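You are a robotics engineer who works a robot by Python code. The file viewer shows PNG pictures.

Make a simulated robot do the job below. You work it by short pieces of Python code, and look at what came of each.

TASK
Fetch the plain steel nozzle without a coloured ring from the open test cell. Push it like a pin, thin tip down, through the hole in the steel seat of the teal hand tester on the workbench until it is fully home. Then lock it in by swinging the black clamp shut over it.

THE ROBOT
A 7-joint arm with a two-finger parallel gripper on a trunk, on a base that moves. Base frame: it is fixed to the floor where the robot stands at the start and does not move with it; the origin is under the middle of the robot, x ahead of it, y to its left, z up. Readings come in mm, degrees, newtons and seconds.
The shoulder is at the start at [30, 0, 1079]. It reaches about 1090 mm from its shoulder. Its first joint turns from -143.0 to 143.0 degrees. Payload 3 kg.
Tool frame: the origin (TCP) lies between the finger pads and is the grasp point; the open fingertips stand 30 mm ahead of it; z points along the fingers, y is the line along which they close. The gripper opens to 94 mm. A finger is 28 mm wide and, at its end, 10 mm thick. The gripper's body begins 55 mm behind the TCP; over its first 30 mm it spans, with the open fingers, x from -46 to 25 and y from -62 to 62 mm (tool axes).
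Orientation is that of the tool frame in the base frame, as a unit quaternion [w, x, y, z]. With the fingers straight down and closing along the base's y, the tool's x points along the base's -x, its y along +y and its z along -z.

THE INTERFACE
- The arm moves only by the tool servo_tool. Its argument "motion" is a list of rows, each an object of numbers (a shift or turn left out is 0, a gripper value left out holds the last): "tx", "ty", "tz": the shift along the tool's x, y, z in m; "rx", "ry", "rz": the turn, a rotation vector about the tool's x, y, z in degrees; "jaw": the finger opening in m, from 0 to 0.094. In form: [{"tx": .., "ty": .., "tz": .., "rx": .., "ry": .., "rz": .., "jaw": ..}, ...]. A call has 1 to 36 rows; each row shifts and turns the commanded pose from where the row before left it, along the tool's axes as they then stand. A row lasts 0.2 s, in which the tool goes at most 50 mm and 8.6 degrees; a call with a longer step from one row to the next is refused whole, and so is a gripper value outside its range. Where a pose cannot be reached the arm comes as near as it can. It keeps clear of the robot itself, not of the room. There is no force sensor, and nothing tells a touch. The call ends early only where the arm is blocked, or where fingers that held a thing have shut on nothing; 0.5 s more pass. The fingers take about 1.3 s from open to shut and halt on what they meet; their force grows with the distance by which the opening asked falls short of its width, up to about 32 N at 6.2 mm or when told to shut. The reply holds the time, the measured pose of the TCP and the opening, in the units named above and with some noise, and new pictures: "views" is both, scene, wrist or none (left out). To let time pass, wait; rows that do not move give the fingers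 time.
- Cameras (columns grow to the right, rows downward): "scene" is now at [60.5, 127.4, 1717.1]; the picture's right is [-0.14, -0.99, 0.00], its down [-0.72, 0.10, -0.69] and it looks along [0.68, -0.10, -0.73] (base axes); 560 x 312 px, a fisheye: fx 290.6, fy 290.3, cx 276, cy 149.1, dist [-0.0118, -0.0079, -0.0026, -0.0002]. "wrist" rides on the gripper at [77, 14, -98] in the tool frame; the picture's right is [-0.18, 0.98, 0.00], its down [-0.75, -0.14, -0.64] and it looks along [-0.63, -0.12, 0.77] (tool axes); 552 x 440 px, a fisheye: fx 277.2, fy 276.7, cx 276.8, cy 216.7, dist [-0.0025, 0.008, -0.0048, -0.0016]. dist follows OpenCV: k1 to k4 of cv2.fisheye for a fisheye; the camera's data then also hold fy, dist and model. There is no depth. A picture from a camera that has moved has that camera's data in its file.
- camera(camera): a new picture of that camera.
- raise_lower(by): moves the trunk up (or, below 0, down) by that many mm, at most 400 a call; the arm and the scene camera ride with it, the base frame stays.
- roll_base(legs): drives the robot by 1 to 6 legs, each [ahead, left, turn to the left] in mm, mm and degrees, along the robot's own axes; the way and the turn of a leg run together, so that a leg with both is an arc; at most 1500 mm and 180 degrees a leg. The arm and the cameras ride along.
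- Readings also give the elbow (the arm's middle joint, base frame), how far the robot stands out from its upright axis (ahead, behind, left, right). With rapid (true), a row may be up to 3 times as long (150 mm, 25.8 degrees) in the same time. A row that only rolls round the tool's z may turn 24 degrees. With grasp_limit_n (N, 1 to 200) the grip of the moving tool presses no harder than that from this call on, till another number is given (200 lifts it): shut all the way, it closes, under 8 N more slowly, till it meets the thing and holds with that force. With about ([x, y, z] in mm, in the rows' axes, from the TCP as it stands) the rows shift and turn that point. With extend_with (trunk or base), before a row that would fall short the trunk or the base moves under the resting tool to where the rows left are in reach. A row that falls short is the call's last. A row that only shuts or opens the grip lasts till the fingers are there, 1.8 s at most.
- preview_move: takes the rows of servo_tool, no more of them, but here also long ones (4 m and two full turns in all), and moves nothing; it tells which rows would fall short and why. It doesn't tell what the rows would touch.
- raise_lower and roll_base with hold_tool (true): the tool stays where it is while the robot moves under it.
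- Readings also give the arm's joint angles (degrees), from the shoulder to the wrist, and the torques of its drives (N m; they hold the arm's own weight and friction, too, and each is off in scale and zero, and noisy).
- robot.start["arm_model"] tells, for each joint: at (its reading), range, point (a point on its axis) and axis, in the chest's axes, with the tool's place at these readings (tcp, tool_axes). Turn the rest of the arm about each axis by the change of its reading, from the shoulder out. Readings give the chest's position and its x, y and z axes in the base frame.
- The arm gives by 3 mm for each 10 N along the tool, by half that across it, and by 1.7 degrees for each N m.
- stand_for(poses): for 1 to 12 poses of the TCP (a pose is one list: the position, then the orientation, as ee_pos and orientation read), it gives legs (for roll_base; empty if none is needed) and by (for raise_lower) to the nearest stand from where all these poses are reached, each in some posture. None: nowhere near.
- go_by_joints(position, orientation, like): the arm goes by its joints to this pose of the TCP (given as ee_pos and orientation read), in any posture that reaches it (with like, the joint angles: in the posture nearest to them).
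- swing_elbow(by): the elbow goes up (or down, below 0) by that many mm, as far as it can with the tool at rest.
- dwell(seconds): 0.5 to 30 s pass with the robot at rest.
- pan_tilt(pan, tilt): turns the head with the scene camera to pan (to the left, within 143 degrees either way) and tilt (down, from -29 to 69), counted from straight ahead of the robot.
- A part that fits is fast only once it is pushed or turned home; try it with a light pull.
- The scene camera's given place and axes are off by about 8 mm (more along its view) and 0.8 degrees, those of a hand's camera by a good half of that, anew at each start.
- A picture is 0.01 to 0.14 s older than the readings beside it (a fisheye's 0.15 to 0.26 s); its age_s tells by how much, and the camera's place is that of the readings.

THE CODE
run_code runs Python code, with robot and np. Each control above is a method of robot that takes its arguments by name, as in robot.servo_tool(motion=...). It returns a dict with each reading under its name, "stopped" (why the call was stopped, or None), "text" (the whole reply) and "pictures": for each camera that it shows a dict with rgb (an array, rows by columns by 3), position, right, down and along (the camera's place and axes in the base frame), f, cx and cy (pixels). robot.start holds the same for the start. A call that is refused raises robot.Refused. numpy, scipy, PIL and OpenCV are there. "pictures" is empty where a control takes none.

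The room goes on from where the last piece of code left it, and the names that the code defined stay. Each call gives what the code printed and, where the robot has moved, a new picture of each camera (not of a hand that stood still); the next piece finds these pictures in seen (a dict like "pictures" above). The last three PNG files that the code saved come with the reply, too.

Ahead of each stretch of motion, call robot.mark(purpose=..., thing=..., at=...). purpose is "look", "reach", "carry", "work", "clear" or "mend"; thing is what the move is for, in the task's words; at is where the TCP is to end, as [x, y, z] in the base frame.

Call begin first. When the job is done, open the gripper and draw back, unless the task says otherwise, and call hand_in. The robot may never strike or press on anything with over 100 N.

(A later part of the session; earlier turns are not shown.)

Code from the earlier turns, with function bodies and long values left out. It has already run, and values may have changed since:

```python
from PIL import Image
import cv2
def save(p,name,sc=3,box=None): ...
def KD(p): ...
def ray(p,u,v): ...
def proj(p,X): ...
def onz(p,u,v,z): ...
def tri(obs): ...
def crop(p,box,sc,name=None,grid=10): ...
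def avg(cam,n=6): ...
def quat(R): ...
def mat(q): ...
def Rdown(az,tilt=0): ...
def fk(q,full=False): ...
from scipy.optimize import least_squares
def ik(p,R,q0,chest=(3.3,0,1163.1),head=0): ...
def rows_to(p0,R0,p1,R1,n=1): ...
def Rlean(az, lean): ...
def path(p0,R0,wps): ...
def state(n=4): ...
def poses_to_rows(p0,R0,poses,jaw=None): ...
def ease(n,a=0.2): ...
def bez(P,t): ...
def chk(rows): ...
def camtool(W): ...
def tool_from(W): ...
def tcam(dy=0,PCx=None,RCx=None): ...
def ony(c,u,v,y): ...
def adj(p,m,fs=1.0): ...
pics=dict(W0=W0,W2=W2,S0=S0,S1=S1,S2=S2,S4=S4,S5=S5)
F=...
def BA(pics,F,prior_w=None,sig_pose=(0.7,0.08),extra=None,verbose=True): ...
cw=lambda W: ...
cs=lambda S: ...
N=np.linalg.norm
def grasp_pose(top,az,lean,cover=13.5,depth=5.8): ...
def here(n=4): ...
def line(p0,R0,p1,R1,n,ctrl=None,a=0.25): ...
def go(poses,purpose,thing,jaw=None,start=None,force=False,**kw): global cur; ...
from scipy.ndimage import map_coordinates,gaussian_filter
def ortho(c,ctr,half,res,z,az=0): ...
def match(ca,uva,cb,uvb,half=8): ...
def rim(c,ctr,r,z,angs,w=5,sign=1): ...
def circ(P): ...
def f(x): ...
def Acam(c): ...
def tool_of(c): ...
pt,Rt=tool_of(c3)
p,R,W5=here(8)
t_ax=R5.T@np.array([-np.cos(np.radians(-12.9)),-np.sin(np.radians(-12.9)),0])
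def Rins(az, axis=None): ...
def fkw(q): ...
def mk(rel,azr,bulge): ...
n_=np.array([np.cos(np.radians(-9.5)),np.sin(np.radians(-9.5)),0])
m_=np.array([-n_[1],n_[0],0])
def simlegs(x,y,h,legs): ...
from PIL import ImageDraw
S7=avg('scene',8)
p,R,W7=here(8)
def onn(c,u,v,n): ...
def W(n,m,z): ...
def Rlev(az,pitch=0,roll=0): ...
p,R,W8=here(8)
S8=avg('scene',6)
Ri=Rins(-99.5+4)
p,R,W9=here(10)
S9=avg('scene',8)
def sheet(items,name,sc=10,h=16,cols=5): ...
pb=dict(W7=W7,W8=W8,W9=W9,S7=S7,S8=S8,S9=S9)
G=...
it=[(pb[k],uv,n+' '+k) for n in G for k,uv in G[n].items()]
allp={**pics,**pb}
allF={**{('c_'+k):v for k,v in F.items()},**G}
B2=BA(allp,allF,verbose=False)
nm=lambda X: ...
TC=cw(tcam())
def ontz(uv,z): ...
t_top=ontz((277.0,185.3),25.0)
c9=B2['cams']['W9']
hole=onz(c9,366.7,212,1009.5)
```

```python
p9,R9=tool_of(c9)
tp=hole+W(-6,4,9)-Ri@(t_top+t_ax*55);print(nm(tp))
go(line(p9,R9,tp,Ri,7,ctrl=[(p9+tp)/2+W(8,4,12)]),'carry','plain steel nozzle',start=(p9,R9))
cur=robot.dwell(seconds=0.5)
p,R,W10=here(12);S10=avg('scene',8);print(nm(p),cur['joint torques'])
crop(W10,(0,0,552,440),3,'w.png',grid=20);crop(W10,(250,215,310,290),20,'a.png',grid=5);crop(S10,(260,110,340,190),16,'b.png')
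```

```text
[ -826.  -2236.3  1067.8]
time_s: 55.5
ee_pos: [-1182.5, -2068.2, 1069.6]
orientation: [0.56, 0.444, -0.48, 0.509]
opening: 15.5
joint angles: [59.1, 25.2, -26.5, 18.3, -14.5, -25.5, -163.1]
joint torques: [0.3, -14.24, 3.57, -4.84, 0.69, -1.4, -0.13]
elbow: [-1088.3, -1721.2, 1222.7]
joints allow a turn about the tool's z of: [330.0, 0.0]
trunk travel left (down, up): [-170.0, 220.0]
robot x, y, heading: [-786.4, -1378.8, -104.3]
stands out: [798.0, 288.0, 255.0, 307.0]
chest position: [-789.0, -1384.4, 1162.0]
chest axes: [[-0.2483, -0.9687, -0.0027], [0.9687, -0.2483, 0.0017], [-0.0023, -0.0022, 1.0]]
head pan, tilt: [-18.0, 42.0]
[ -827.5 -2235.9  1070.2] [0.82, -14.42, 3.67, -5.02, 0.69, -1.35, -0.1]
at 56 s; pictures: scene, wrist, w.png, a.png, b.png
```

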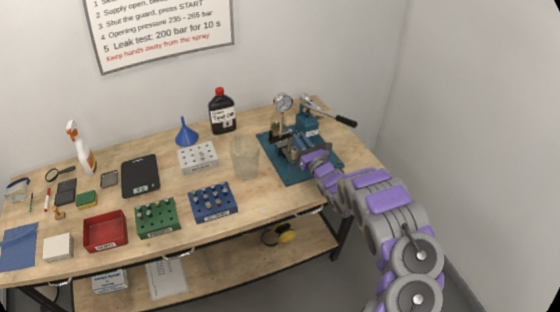

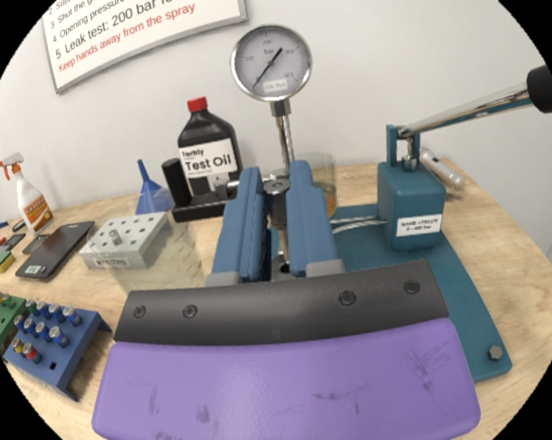

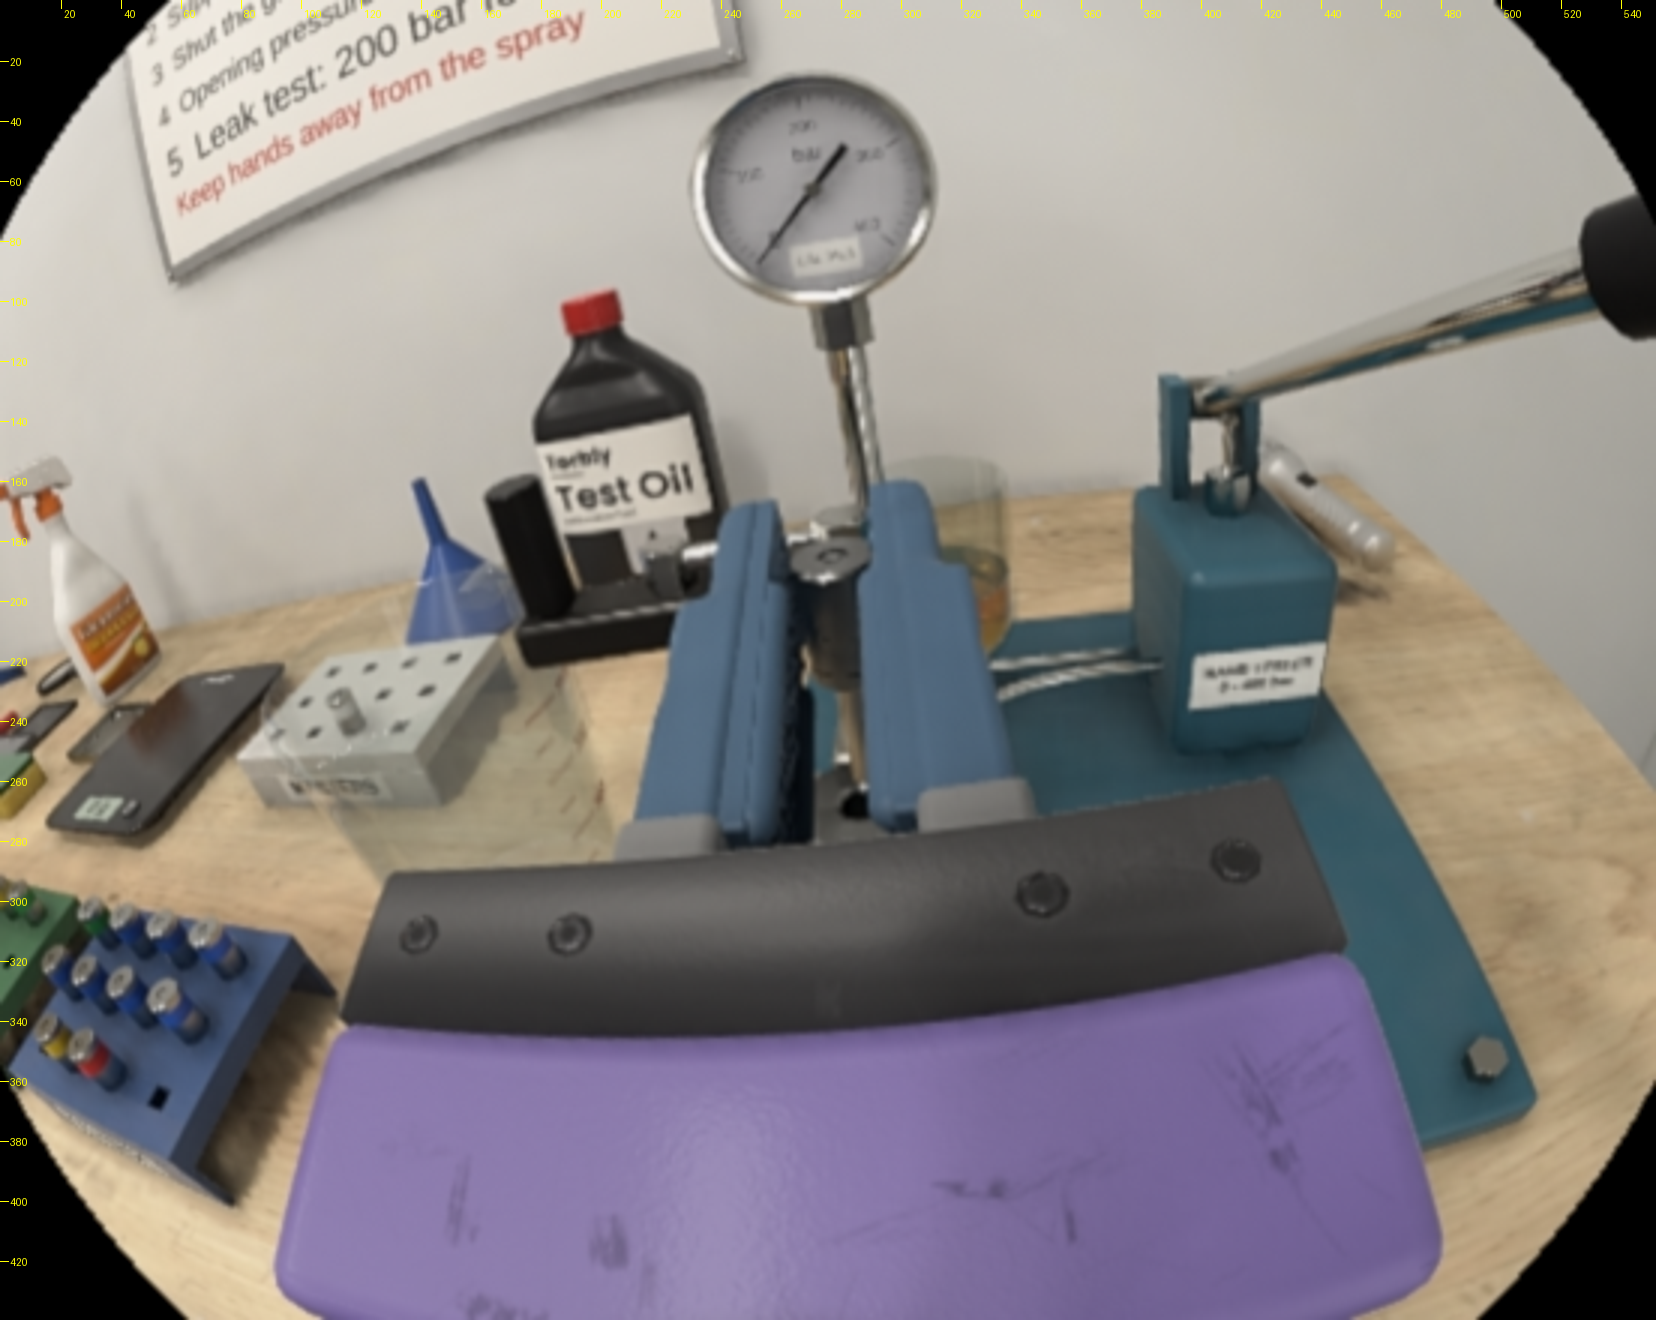

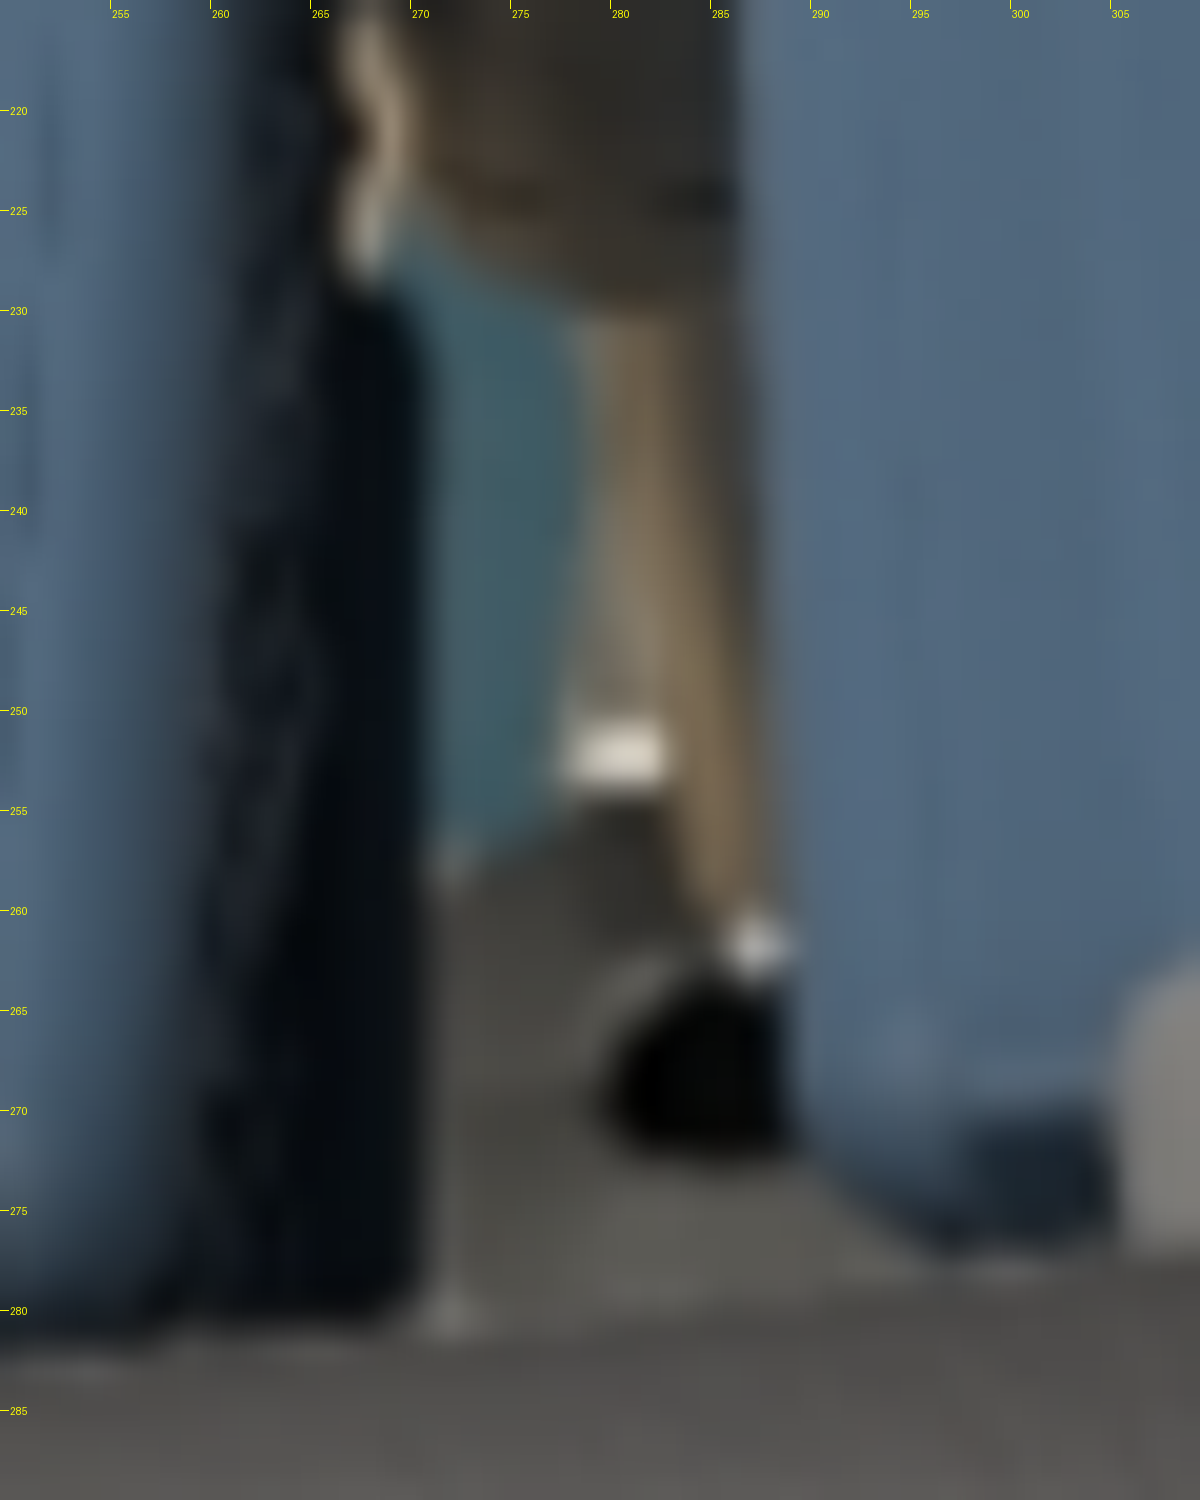

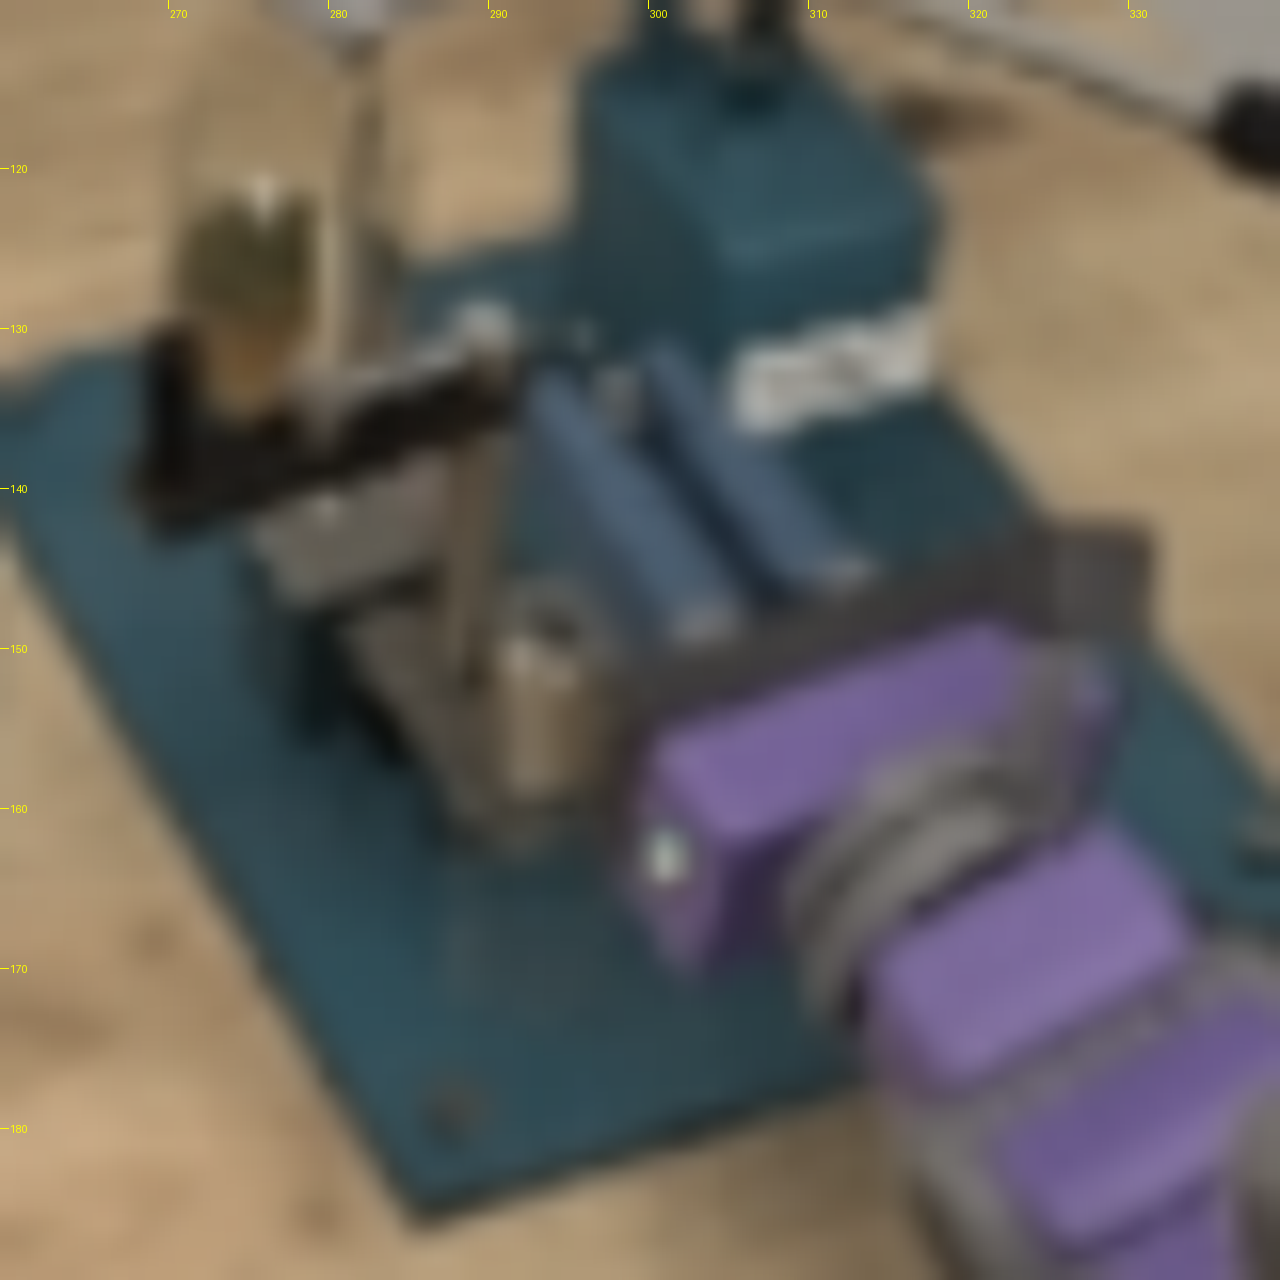

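```python
def patch(c,X,e1,e2,half,res):
    t=np.arange(-half,half+1e-6,res);U,V=np.meshgrid(t,t);P=X+U[...,None]*e1+V[...,None]*e2;uv=proj(c,P)
    return map_coordinates(np.asarray(c['rgb'],float).mean(2),[uv[...,1],uv[...,0]],order=3).astype('f4'),P
def track(ca,uva,cb,X,hpx=7,flat=False,spx=5):
    o,d=ray(ca,*uva);Xa=o+d*((X-o)@d);mm=N(X-o)/277
    e1=-n_;e2=m_ if flat else np.array([0,0,-1.])
    A,_=patch(ca,Xa,e1,e2,hpx*mm,mm/10);Bm,P=patch(cb,Xa,e1,e2,(hpx+spx)*mm,mm/10)
    m=cv2.matchTemplate(Bm,A,cv2.TM_CCOEFF_NORMED);i,j=np.unravel_index(m.argmax(),m.shape);k=A.shape[0]//2
    return tuple(proj(cb,P[i+k,j+k])),m.max()
pb['W10']=W10;c10=cw(W10)
for n,h,fl in[('hub',8,0),('tail',6,0),('lab1',6,0),('lab2',4,0),('lab4',6,0),('funnel',6,0),('post1',7,0),('post2',6,0),('bolt',7,1)]:
    uv,sc=track(c9,G[n]['W9'],c10,B2['X'][n],h,fl);G[n]['W10']=uv;print(n,np.round(uv,1),round(sc,2),(proj(c10,B2['X'][n])-uv).round(1))
G['knob']['W10']=(170.6,161.6)
for n,a,b,fl in[('T',(216,145),(186.5,163),0),('g200',(329.5,22.3),(267,41.3),0),('g100',(313.3,35),(249.3,57.7),0),('mast',(119.5,227),(91.5,244),1),('sq',(88.5,346),(52.5,365.5),1),('scale',(51,256),(32.5,269),1)]:
    X,_=tri([(c9,*a),(c10,*b)]);uv,sc=track(c9,a,c10,X,7,fl);G[n]=dict(W9=a,W10=uv);print(n,np.round(uv,1),round(sc,2))
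G['hole']['W10']=(287.2,266.7);G['hole']['W9']=(366.7,211.6)
allp={**pics,**pb};allF={**{('c_'+k):v for k,v in F.items()},**G}
B3=BA(allp,allF,verbose=False);print(B3['mw'],B3['ms'],B3['fw'],B3['cx'])
for n in G: print(n,nm(B3['X'][n]),{k:(proj(B3['cams'][k],B3['X'][n])-uv).round(1).tolist() for k,uv in G[n].items() if k in('W9','W10')})
def overlay(c,box,sc,curves,gamma=0.7):
    q=dict(c);q['rgb']=255*(np.clip(c['rgb'],0,255)/255)**gamma
    im=crop(q,box,sc,grid=5);d=ImageDraw.Draw(im)
    for P,col in curves:
        uv=proj(c,P)
        for u,v in uv:
            x,y=(u-box[0]+.5)*sc,(v-box[1]+.5)*sc;d.ellipse([x-1.5,y-1.5,x+1.5,y+1.5],fill=col)
    return im
def ring(C,r,ax=(0,0,1),n=48):
    ax=np.array(ax,float);e1=np.cross(ax,[0.3,0.9,0.1]);e1/=N(e1);e2=np.cross(ax,e1);a=np.linspace(0,2*np.pi,n,endpoint=False)
    return C+r*(np.outer(np.cos(a),e1)+np.outer(np.sin(a),e2))
h=B3['X']['hole'];cv=[(ring(h,6.1),(255,0,0)),(ring(h,15.5),(255,0,0)),(ring(h-[0,0,1.2],4.9),(0,255,0))]
a=overlay(B3['cams']['W9'],(342,195,392,232),18,cv);b=overlay(B3['cams']['W10'],(262,248,312,285),18,cv)
im=Image.new('RGB',(1800,666));im.paste(a,(0,0));im.paste(b,(900,0));im.save('a.png')
```

```text
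hub [270.6  62.5] 0.99 [-1.7  2.3]
tail [281.2  47.9] 0.99 [-2.1  2.2]
lab1 [397.3 218. ] 0.99 [-2.   1.9]
lab2 [441.7 213.7] 0.98 [-1.6  1.5]
lab4 [396.  236.2] 1.0 [-1.8  2. ]
funnel [139.  159.5] 1.0 [-1.1  0.9]
post1 [56.7 87.8] 0.99 [-1.1  1.4]
post2 [239.5  15.3] 0.98 [-1.1  1.3]
bolt [495.6 351.6] 0.97 [-2.   1.5]
T [185.8 160.9] 0.78
g200 [267.2  41.5] 0.97
g100 [249.2  57.8] 0.99
mast [ 92.3 243.9] 0.85
sq [ 52.1 365.1] 0.99
scale [ 32.7 268.4] 0.98
[-1.72 -2.81 -4.66  0.17  0.56 -0.36] [-4.58  3.6   5.41  0.09  0.37 -0.65] -0.0012415922388815206 -0.1334272286874333
hub [ -818.6 -2377.2  1139.5] {'W9': [-0.1, 0.2], 'W10': [0.2, -0.0]}
tail [ -829.7 -2377.2  1151.2] {'W9': [-0.1, -0.0], 'W10': [-0.1, -0.0]}
knob [ -738.4 -2307.7  1082.9] {'W9': [0.2, -0.2], 'W10': [-0.0, 0.2]}
piv [ -819.3 -2312.5  1060.2] {'W9': [-0.0, 0.0]}
nut [ -774.  -2308.7  1060.4] {'W9': [-0.2, -0.2]}
lab1 [ -937.5 -2400.6   951.1] {'W9': [-0.1, 0.0], 'W10': [-0.1, 0.0]}
lab2 [ -998.7 -2401.9   950.4] {'W9': [0.0, 0.1], 'W10': [-0.0, -0.1]}
lab4 [ -937.8 -2399.6   924.4] {'W9': [0.0, 0.1], 'W10': [-0.0, 0.1]}
hole [ -819.7 -2268.7  1007.3] {'W9': [-0.0, 0.1], 'W10': [-0.1, 0.1]}
funnel [ -456.3 -2643.6  1005.7] {'W9': [0.1, -0.3], 'W10': [-0.0, -0.2]}
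post1 [ -161.2 -2735.5  1266.5] {'W9': [0.1, 0.1], 'W10': [-0.2, 0.3]}
post2 [ -728.9 -2745.5  1264.2] {'W9': [0.2, 0.1], 'W10': [0.0, 0.1]}
bolt [-1010. -2231.   900.] {'W9': [0.0, -0.0], 'W10': [-0.0, -0.0]}
T [ -587.7 -2616.8   987.7] {'W9': [0.0, 0.0], 'W10': [-0.0, -0.0]}
g200 [ -818.6 -2379.3  1159.2] {'W9': [-0.0, -0.1], 'W10': [0.0, 0.0]}
g100 [ -800.5 -2378.   1147.4] {'W9': [0.0, 0.0], 'W10': [-0.0, -0.0]}
mast [ -413.5 -2446.6   916.3] {'W9': [0.0, 0.1], 'W10': [-0.0, -0.1]}
sq [ -532.4 -2189.9   918.7] {'W9': [0.0, 0.0], 'W10': [-0.0, -0.0]}
scale [ -215.6 -2388.9   896.7] {'W9': [0.0, 0.1], 'W10': [-0.1, -0.1]}
at 56 s; pictures: a.png
```

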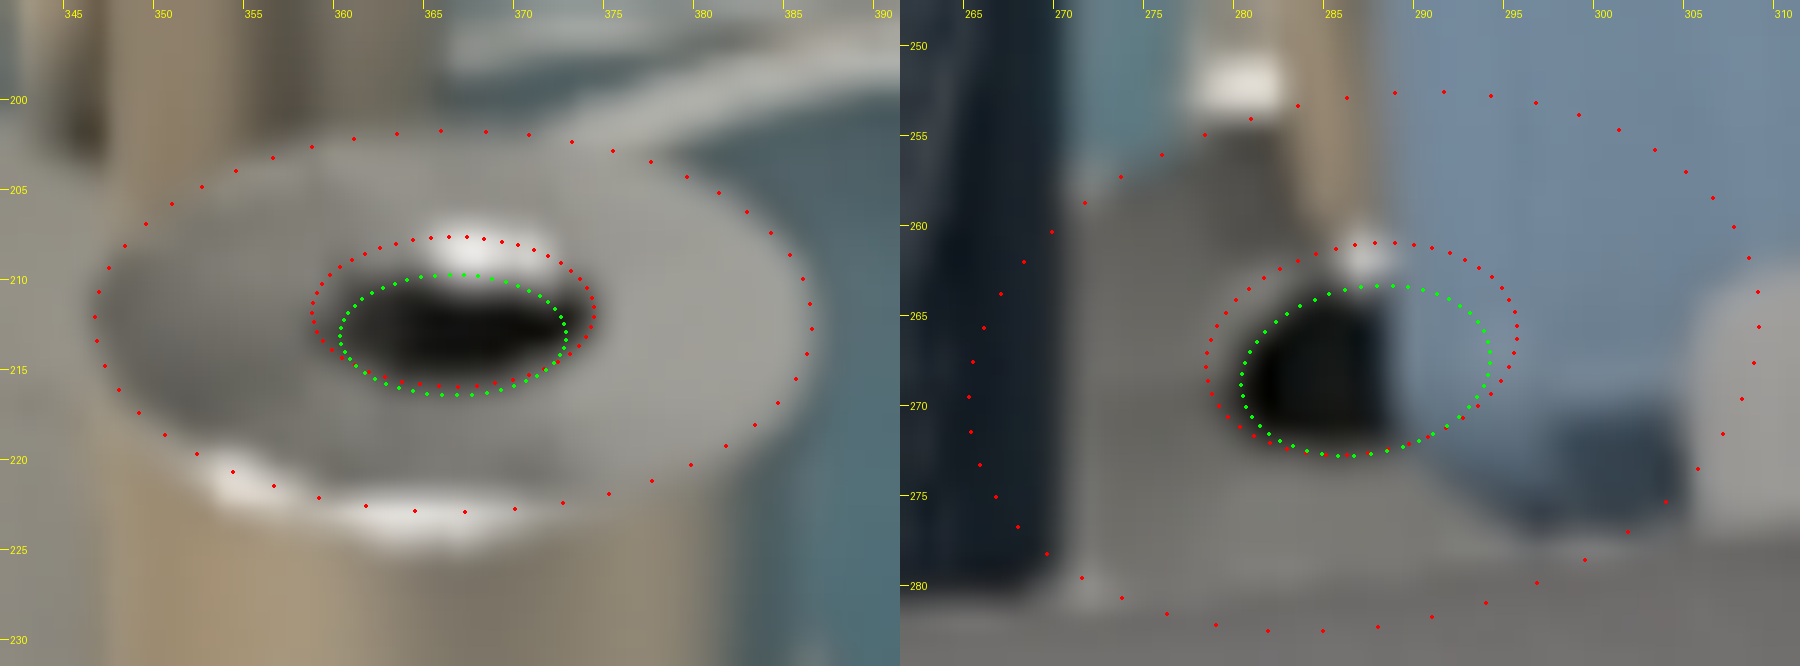

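```python
MW,MS,FW=B3['mw'],B3['ms'],1+B3['fw'];TC=cw(tcam());print(TC['position'])
hole=B3['X']['hole'];c10=B3['cams']['W10'];c9=B3['cams']['W9']
print('cell',B3['X']['c_top'],B3['X']['c_tip'])
# pose of the hand at the grasp, from landmarks in the cell
def pnp(c0,obs,sp=(2,0.4)):
    def f(x):
        c=adj(c0,x);return np.r_[np.concatenate([(proj(c,X)-uv)/0.25 for X,uv in obs]),x[:3]/sp[0],x[3:]/sp[1]]
    so=least_squares(f,np.zeros(6),loss='soft_l1');return adj(c0,so.x),so.x,np.sqrt(np.mean(so.fun[:-6]**2))*0.25
obs=[]
for n,hh in[('screw',7),('disc',12),('pin2',6),('pin',6),('sens1',5),('sens2',5),('fl1',4)]:
    uv,sc=track(B3['cams']['W3'],F[n]['W3'],cw(W5),B3['X']['c_'+n],hh,1);obs.append((B3['X']['c_'+n],np.array(uv)))
c5,x,e=pnp(cw(W5),obs);print(x,e)
Xt,e=tri([(B3['cams']['W2'],272.85,93),(B3['cams']['W3'],277.2,167.3),(c5,277.2,185.2)]);p5,R5=tool_of(c5);print(Xt,e,'top in tool',R5.T@(Xt-p5))
t_ax=R5.T@np.array([-np.cos(np.radians(-12.9)),-np.sin(np.radians(-12.9)),0]);t_ax[1]=0;t_ax/=N(t_ax);print(t_ax.round(4).tolist())
t_top=ontz((277.0,185.3),25.0);print(t_top)
def noz(c):
    pt,Rt=tool_of(c);T=pt+Rt@t_top;a=Rt@t_ax
    return [(ring(T,8.5,a),(255,0,0)),(ring(T+a*22,8.5,a),(255,0,0)),(ring(T+a*25,7.7,a),(255,255,0)),(ring(T+a*38,4.5,a,24),(0,255,0)),(ring(T+a*52,4.5,a,24),(0,255,0)),((T+a*55)[None],(0,255,255))]
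a=overlay(c10,(250,170,310,285),11,noz(c10));b=overlay(c5,(250,170,310,285),11,noz(c5));cc=overlay(c9,(250,170,310,285),11,noz(c9))
im=Image.new('RGB',(1980,a.height));im.paste(a,(0,0));im.paste(b,(660,0));im.paste(cc,(1320,0));im.save('a.png')
def report(c):
    pt,Rt=tool_of(c);a=Rt@t_ax;tip=pt+Rt@t_top+a*55
    print('tip-hole (n,m,z)',nm(tip-hole),'axis tilt deg (n,m)',np.degrees([a@n_,a@m_]).round(2));return pt,Rt
report(c10)
```

```text
[ 82.37  13.66 -99.76]
cell [ 965.68   -4.74 1017.34] [ 913.04    7.5  1018.59]
[ 1.42  1.13 -1.93  0.22 -0.28 -0.16] 0.06752073842668536
[ 965.56   -4.75 1016.63] [0.4, 0.2, 0.3] top in tool [ 0.73 -0.33 26.11]
[-0.9885, 0.0, -0.1513]
[ 1.51 -0.01 25.  ]
tip-hole (n,m,z) [-5.3  9.3 11.9] axis tilt deg (n,m) [-0.48  0.36]
at 56 s; pictures: a.png
```

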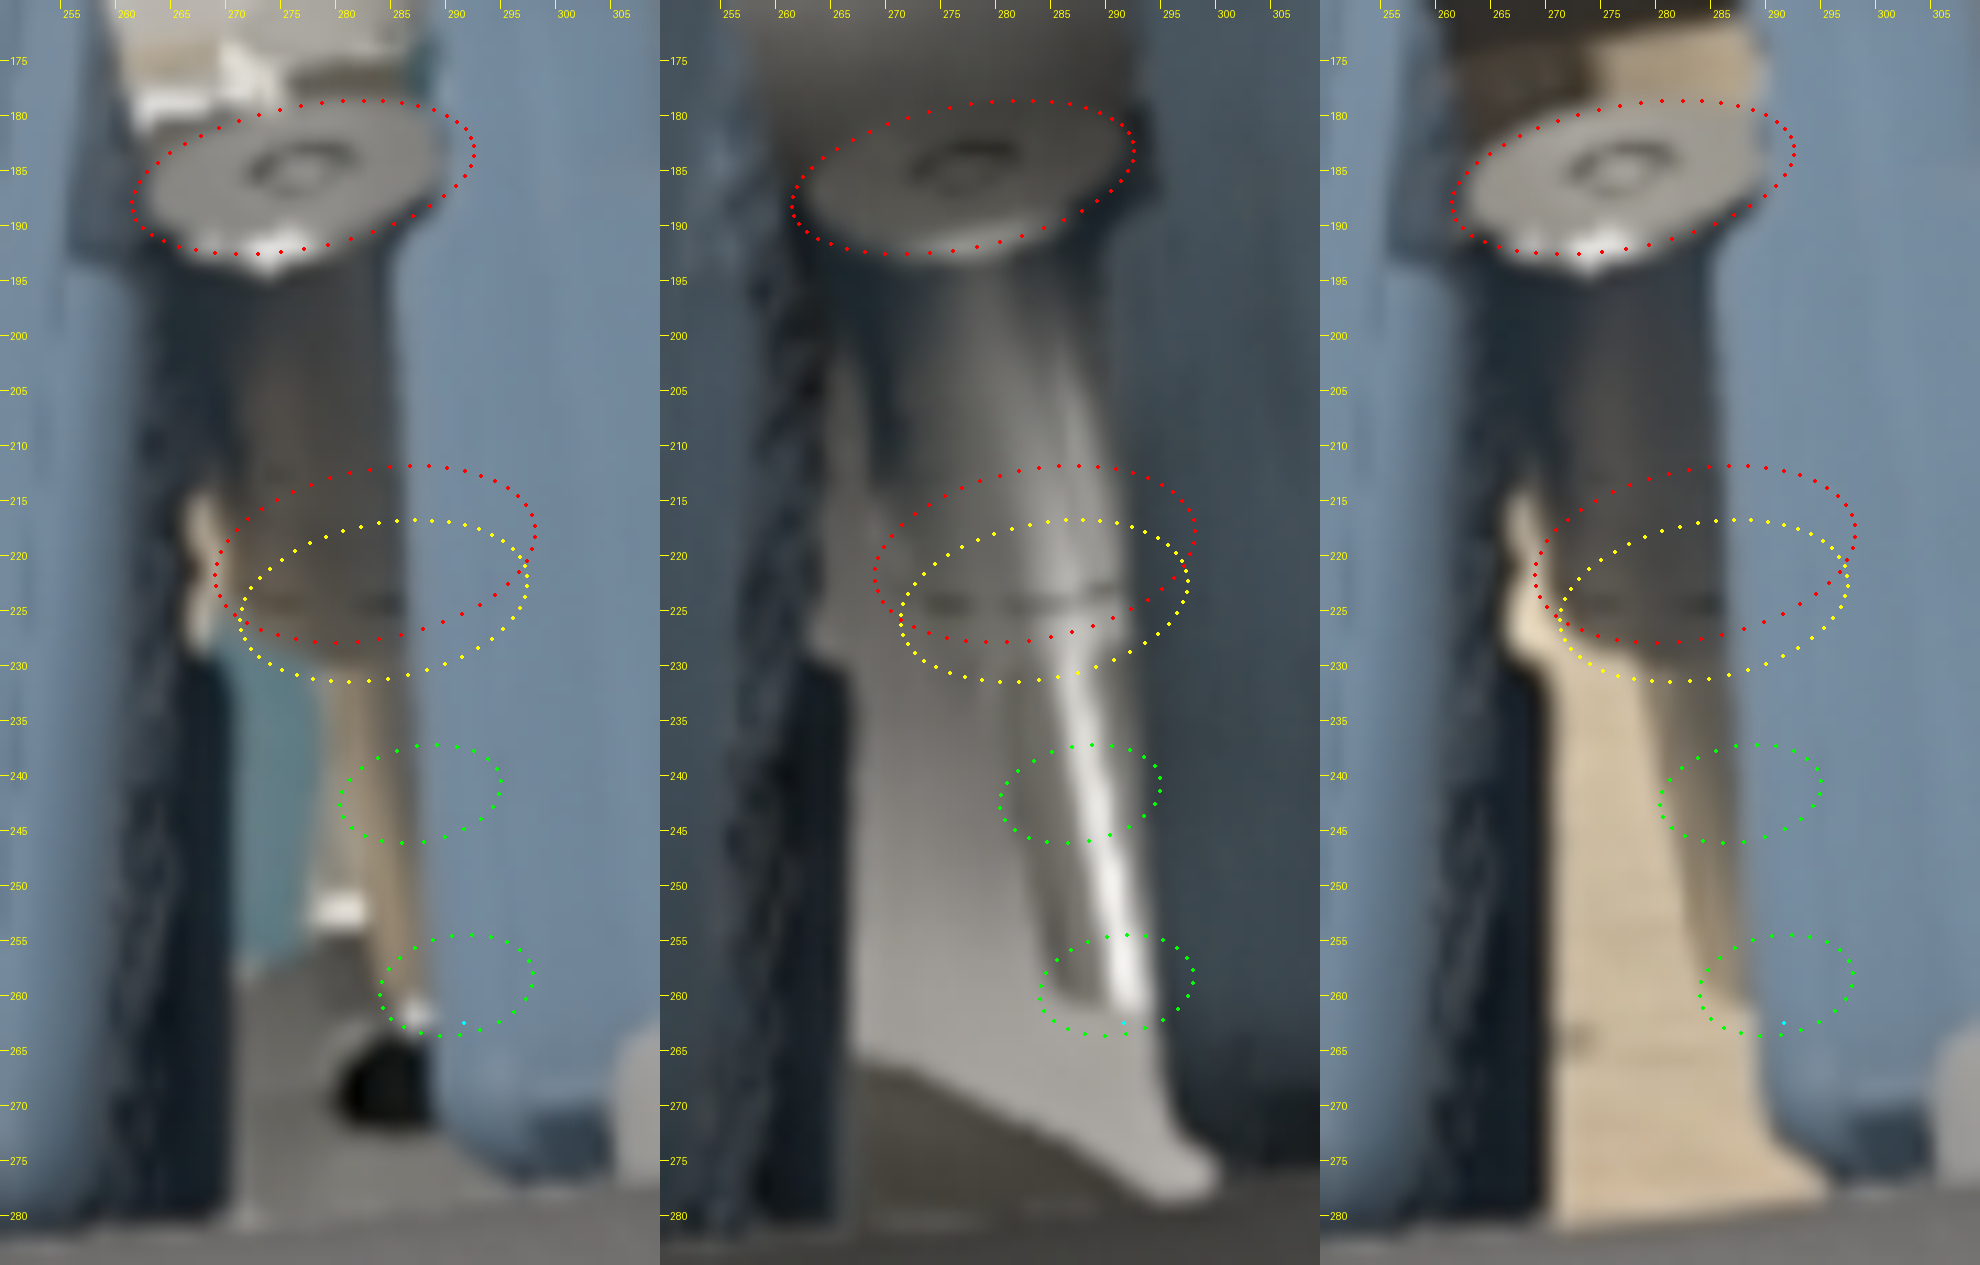

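```python
t_top=ontz((277.0,185.5),25.6);LN=54.3;print(t_top)
def report(c):
    pt,Rt=tool_of(c);a=Rt@t_ax;tip=pt+Rt@t_top+a*LN
    print('tip-hole (n,m,z)',nm(tip-hole),'axis tilt deg (n,m)',np.degrees([a@n_,a@m_]).round(2));return pt,Rt
LM=[('hub',8,0),('tail',6,0),('lab1',6,0),('lab2',4,0),('lab4',6,0),('funnel',6,0),('post1',7,0),('post2',6,0),('bolt',7,1),('g200',7,0),('g100',7,0),('sq',7,1),('scale',7,1),('knob',8,0)]
def localize(Wn,verbose=False,skip=()):
    c=cw(Wn);obs=[]
    for n,hh,fl in LM:
        X=B3['X'][n];u,v=proj(c,X)
        if n in skip or not(8<u<544 and 8<v<430): continue
        uv,sc=track(c10,tuple(proj(c10,X)),c,X,hh,fl,spx=6)
        if verbose: print(n,round(sc,2),(proj(c,X)-uv).round(1))
        if sc>0.9: obs.append((X,np.array(uv)))
    c,x,e=pnp(c,obs);print('pnp',len(obs),x,round(e,2));return c
def look(dw=0.5,box=(250,170,310,285),sc=13):
    global cur,Wl,cl,pt,Rt
    if dw: cur=robot.dwell(seconds=dw);print(cur['joint torques'],cur['opening'])
    Wl=avg('wrist',10);cl=localize(Wl);pt,Rt=report(cl)
    a=overlay(cl,box,sc,[]);b=overlay(cl,box,sc,noz(cl)[:1]+[(ring(hole,6.1),(255,0,255)),(ring(hole,15.5),(255,0,255))])
    im=Image.new('RGB',(2*a.width,a.height));im.paste(a,(0,0));im.paste(b,(a.width,0));im.save('a.png')
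pt,Rt=report(c10)
Ri=Rins(-99.5+4.5)
def at_tip(dz,dn=0,dm=0): return hole+W(dn,dm,dz)-Ri@(t_top+t_ax*LN)
print(robot.preview_move(motion=path(pt,Rt,[(at_tip(3),Ri,2),(at_tip(-36),Ri,4)]))['text'])
go(line(pt,Rt,at_tip(2.5),Ri,5,ctrl=[at_tip(10)]),'carry','plain steel nozzle',start=(pt,Rt))
look()
```

```text
[ 0.99 -0.1  25.6 ]
tip-hole (n,m,z) [-5.1  8.6 12.1] axis tilt deg (n,m) [-0.48  0.36]
every row is in reach
time_s: 57.2
ee_pos: [-1179.6, -2076.2, 1061.3]
orientation: [0.559, 0.441, -0.483, 0.51]
opening: 15.5
joint angles: [58.9, 26.2, -26.1, 17.5, -15.2, -24.8, -164.2]
joint torques: [0.86, -14.78, 3.17, -5.31, 0.46, -1.27, -0.09]
elbow: [-1088.2, -1721.8, 1210.2]
joints allow a turn about the tool's z of: [340.0, 0.0]
trunk travel left (down, up): [-170.0, 220.0]
robot x, y, heading: [-786.3, -1378.7, -104.3]
stands out: [806.0, 288.0, 255.0, 301.0]
chest position: [-788.9, -1384.5, 1162.0]
chest axes: [[-0.2484, -0.9687, -0.0028], [0.9687, -0.2484, 0.0016], [-0.0022, -0.0023, 1.0]]
head pan, tilt: [-18.0, 42.0]
[0.57, -14.22, 3.11, -4.73, 0.57, -1.39, -0.08] 15.5
pnp 14 [ 0.38 -0.43  0.92  0.01 -0.01  0.03] 0.14
tip-hole (n,m,z) [-0.6 -0.1  3.1] axis tilt deg (n,m) [0.03 0.34]
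at 58 s; pictures: scene, wrist, a.png
```

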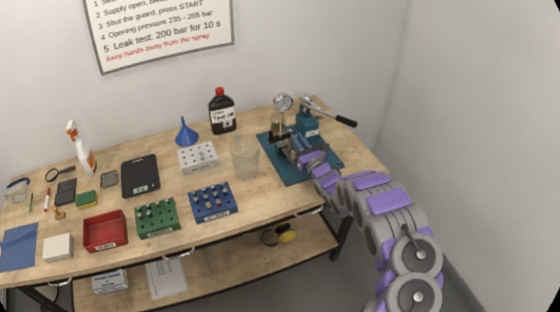

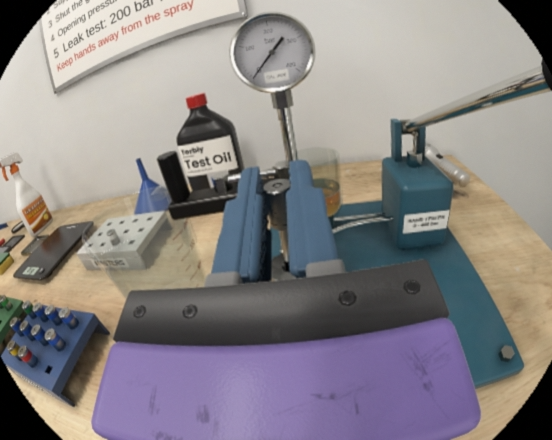

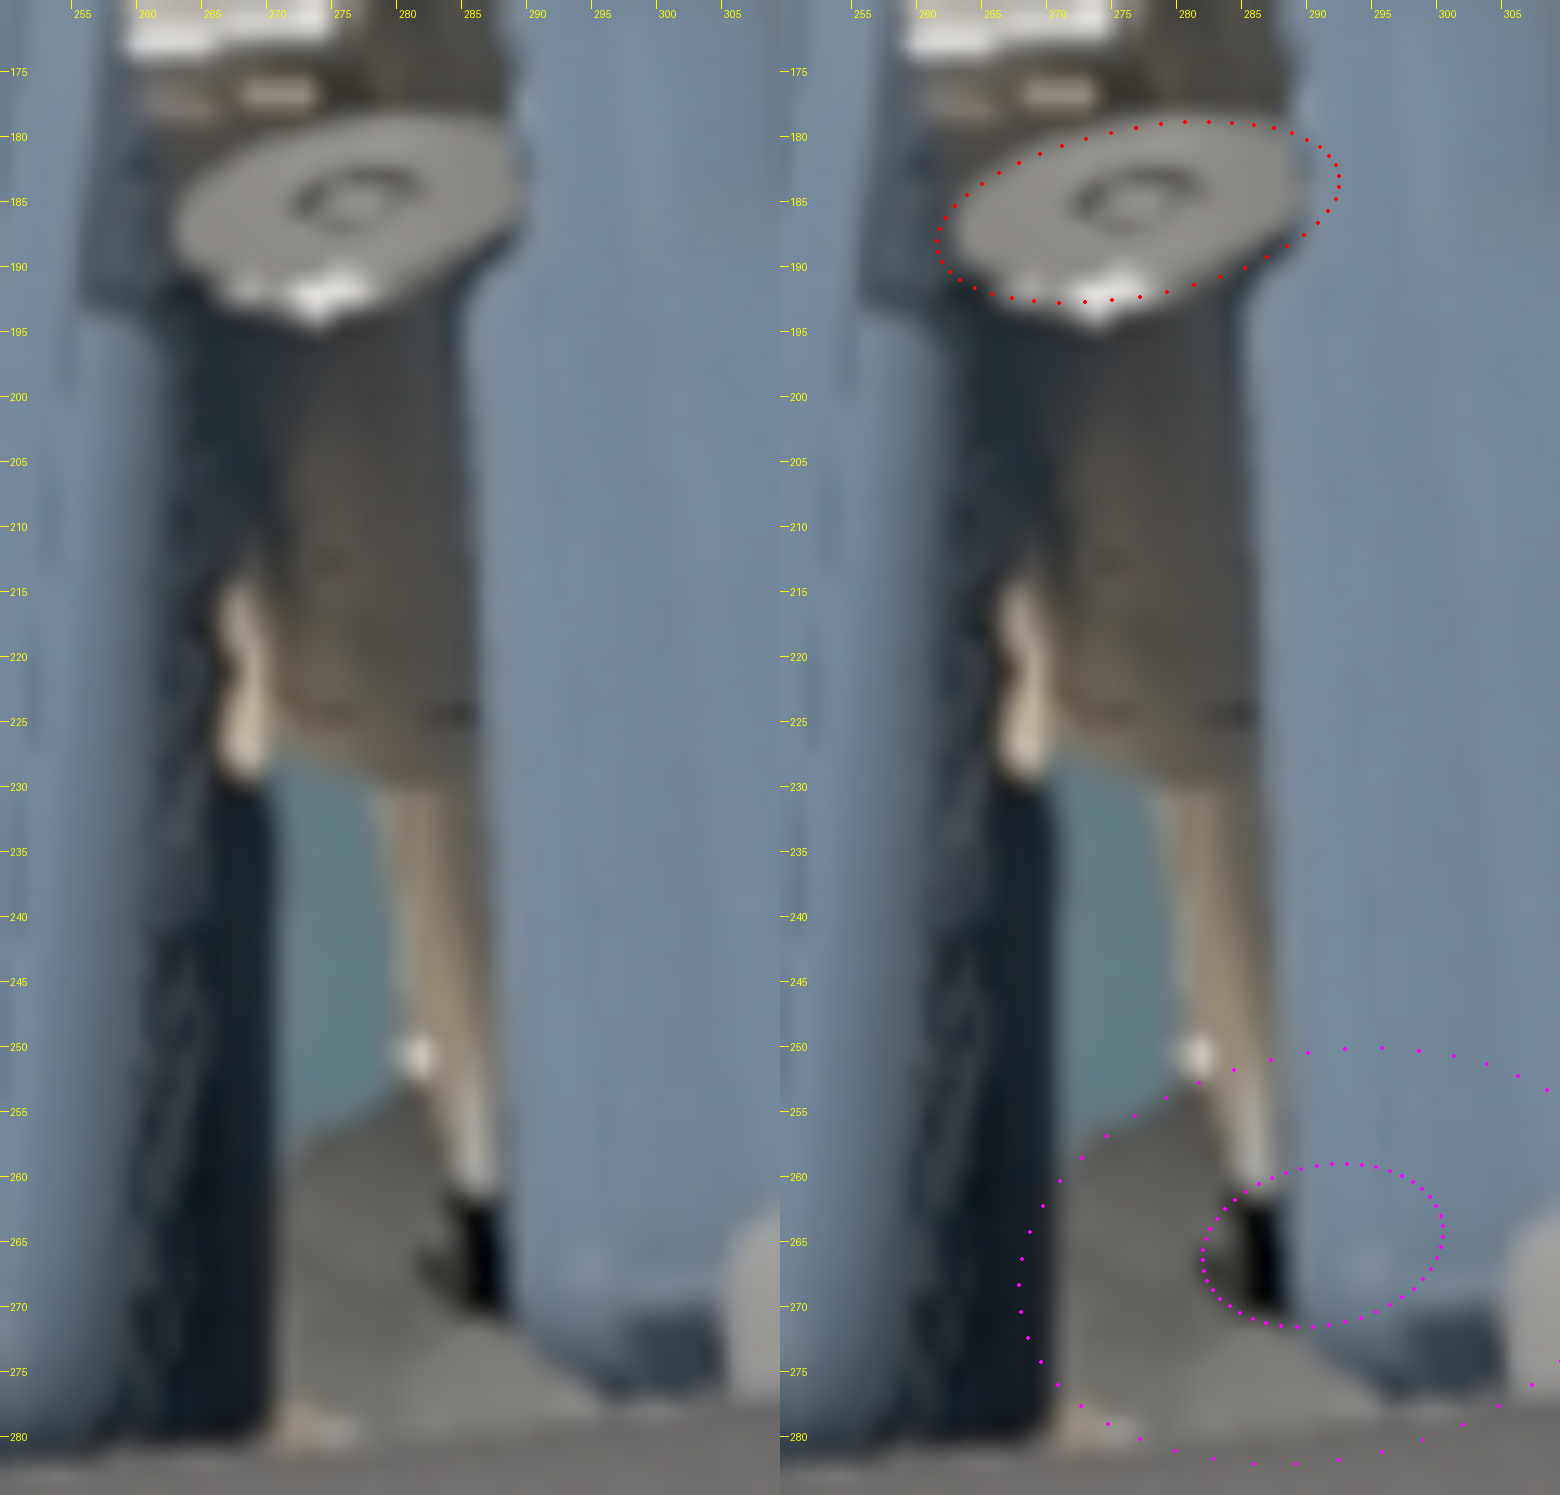

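```python
Wh=Wl
go(line(pt,Rt,at_tip(-11),Ri,6,ctrl=[at_tip(0)]),'work','plain steel nozzle into the steel seat',start=(pt,Rt))
CMD=(at_tip(-11),Ri)
look()
```

```text
time_s: 59.1
ee_pos: [-1181.5, -2076.8, 1046.6]
orientation: [0.558, 0.443, -0.479, 0.513]
opening: 15.5
joint angles: [59.3, 27.3, -25.3, 16.8, -18.1, -24.7, -165.7]
joint torques: [0.58, -16.71, 2.97, -6.89, 0.9, -1.6, -0.14]
elbow: [-1098.1, -1717.6, 1194.1]
joints allow a turn about the tool's z of: [340.0, 0.0]
trunk travel left (down, up): [-170.0, 220.0]
robot x, y, heading: [-786.3, -1378.6, -104.3]
stands out: [806.0, 288.0, 255.0, 303.0]
chest position: [-789.0, -1383.8, 1163.4]
chest axes: [[-0.2484, -0.9687, -0.0019], [0.9687, -0.2484, 0.0016], [-0.002, -0.0015, 1.0]]
head pan, tilt: [-18.0, 42.0]
[0.33, -15.16, 3.3, -7.86, 0.76, -1.1, -0.15] 15.5
pnp 13 [ 0.5  -0.98 -0.03 -0.06 -0.06  0.01] 0.23
tip-hole (n,m,z) [ -0.4   0.4 -10.7] axis tilt deg (n,m) [-0.    0.09]
at 60 s; pictures: scene, wrist, a.png
```

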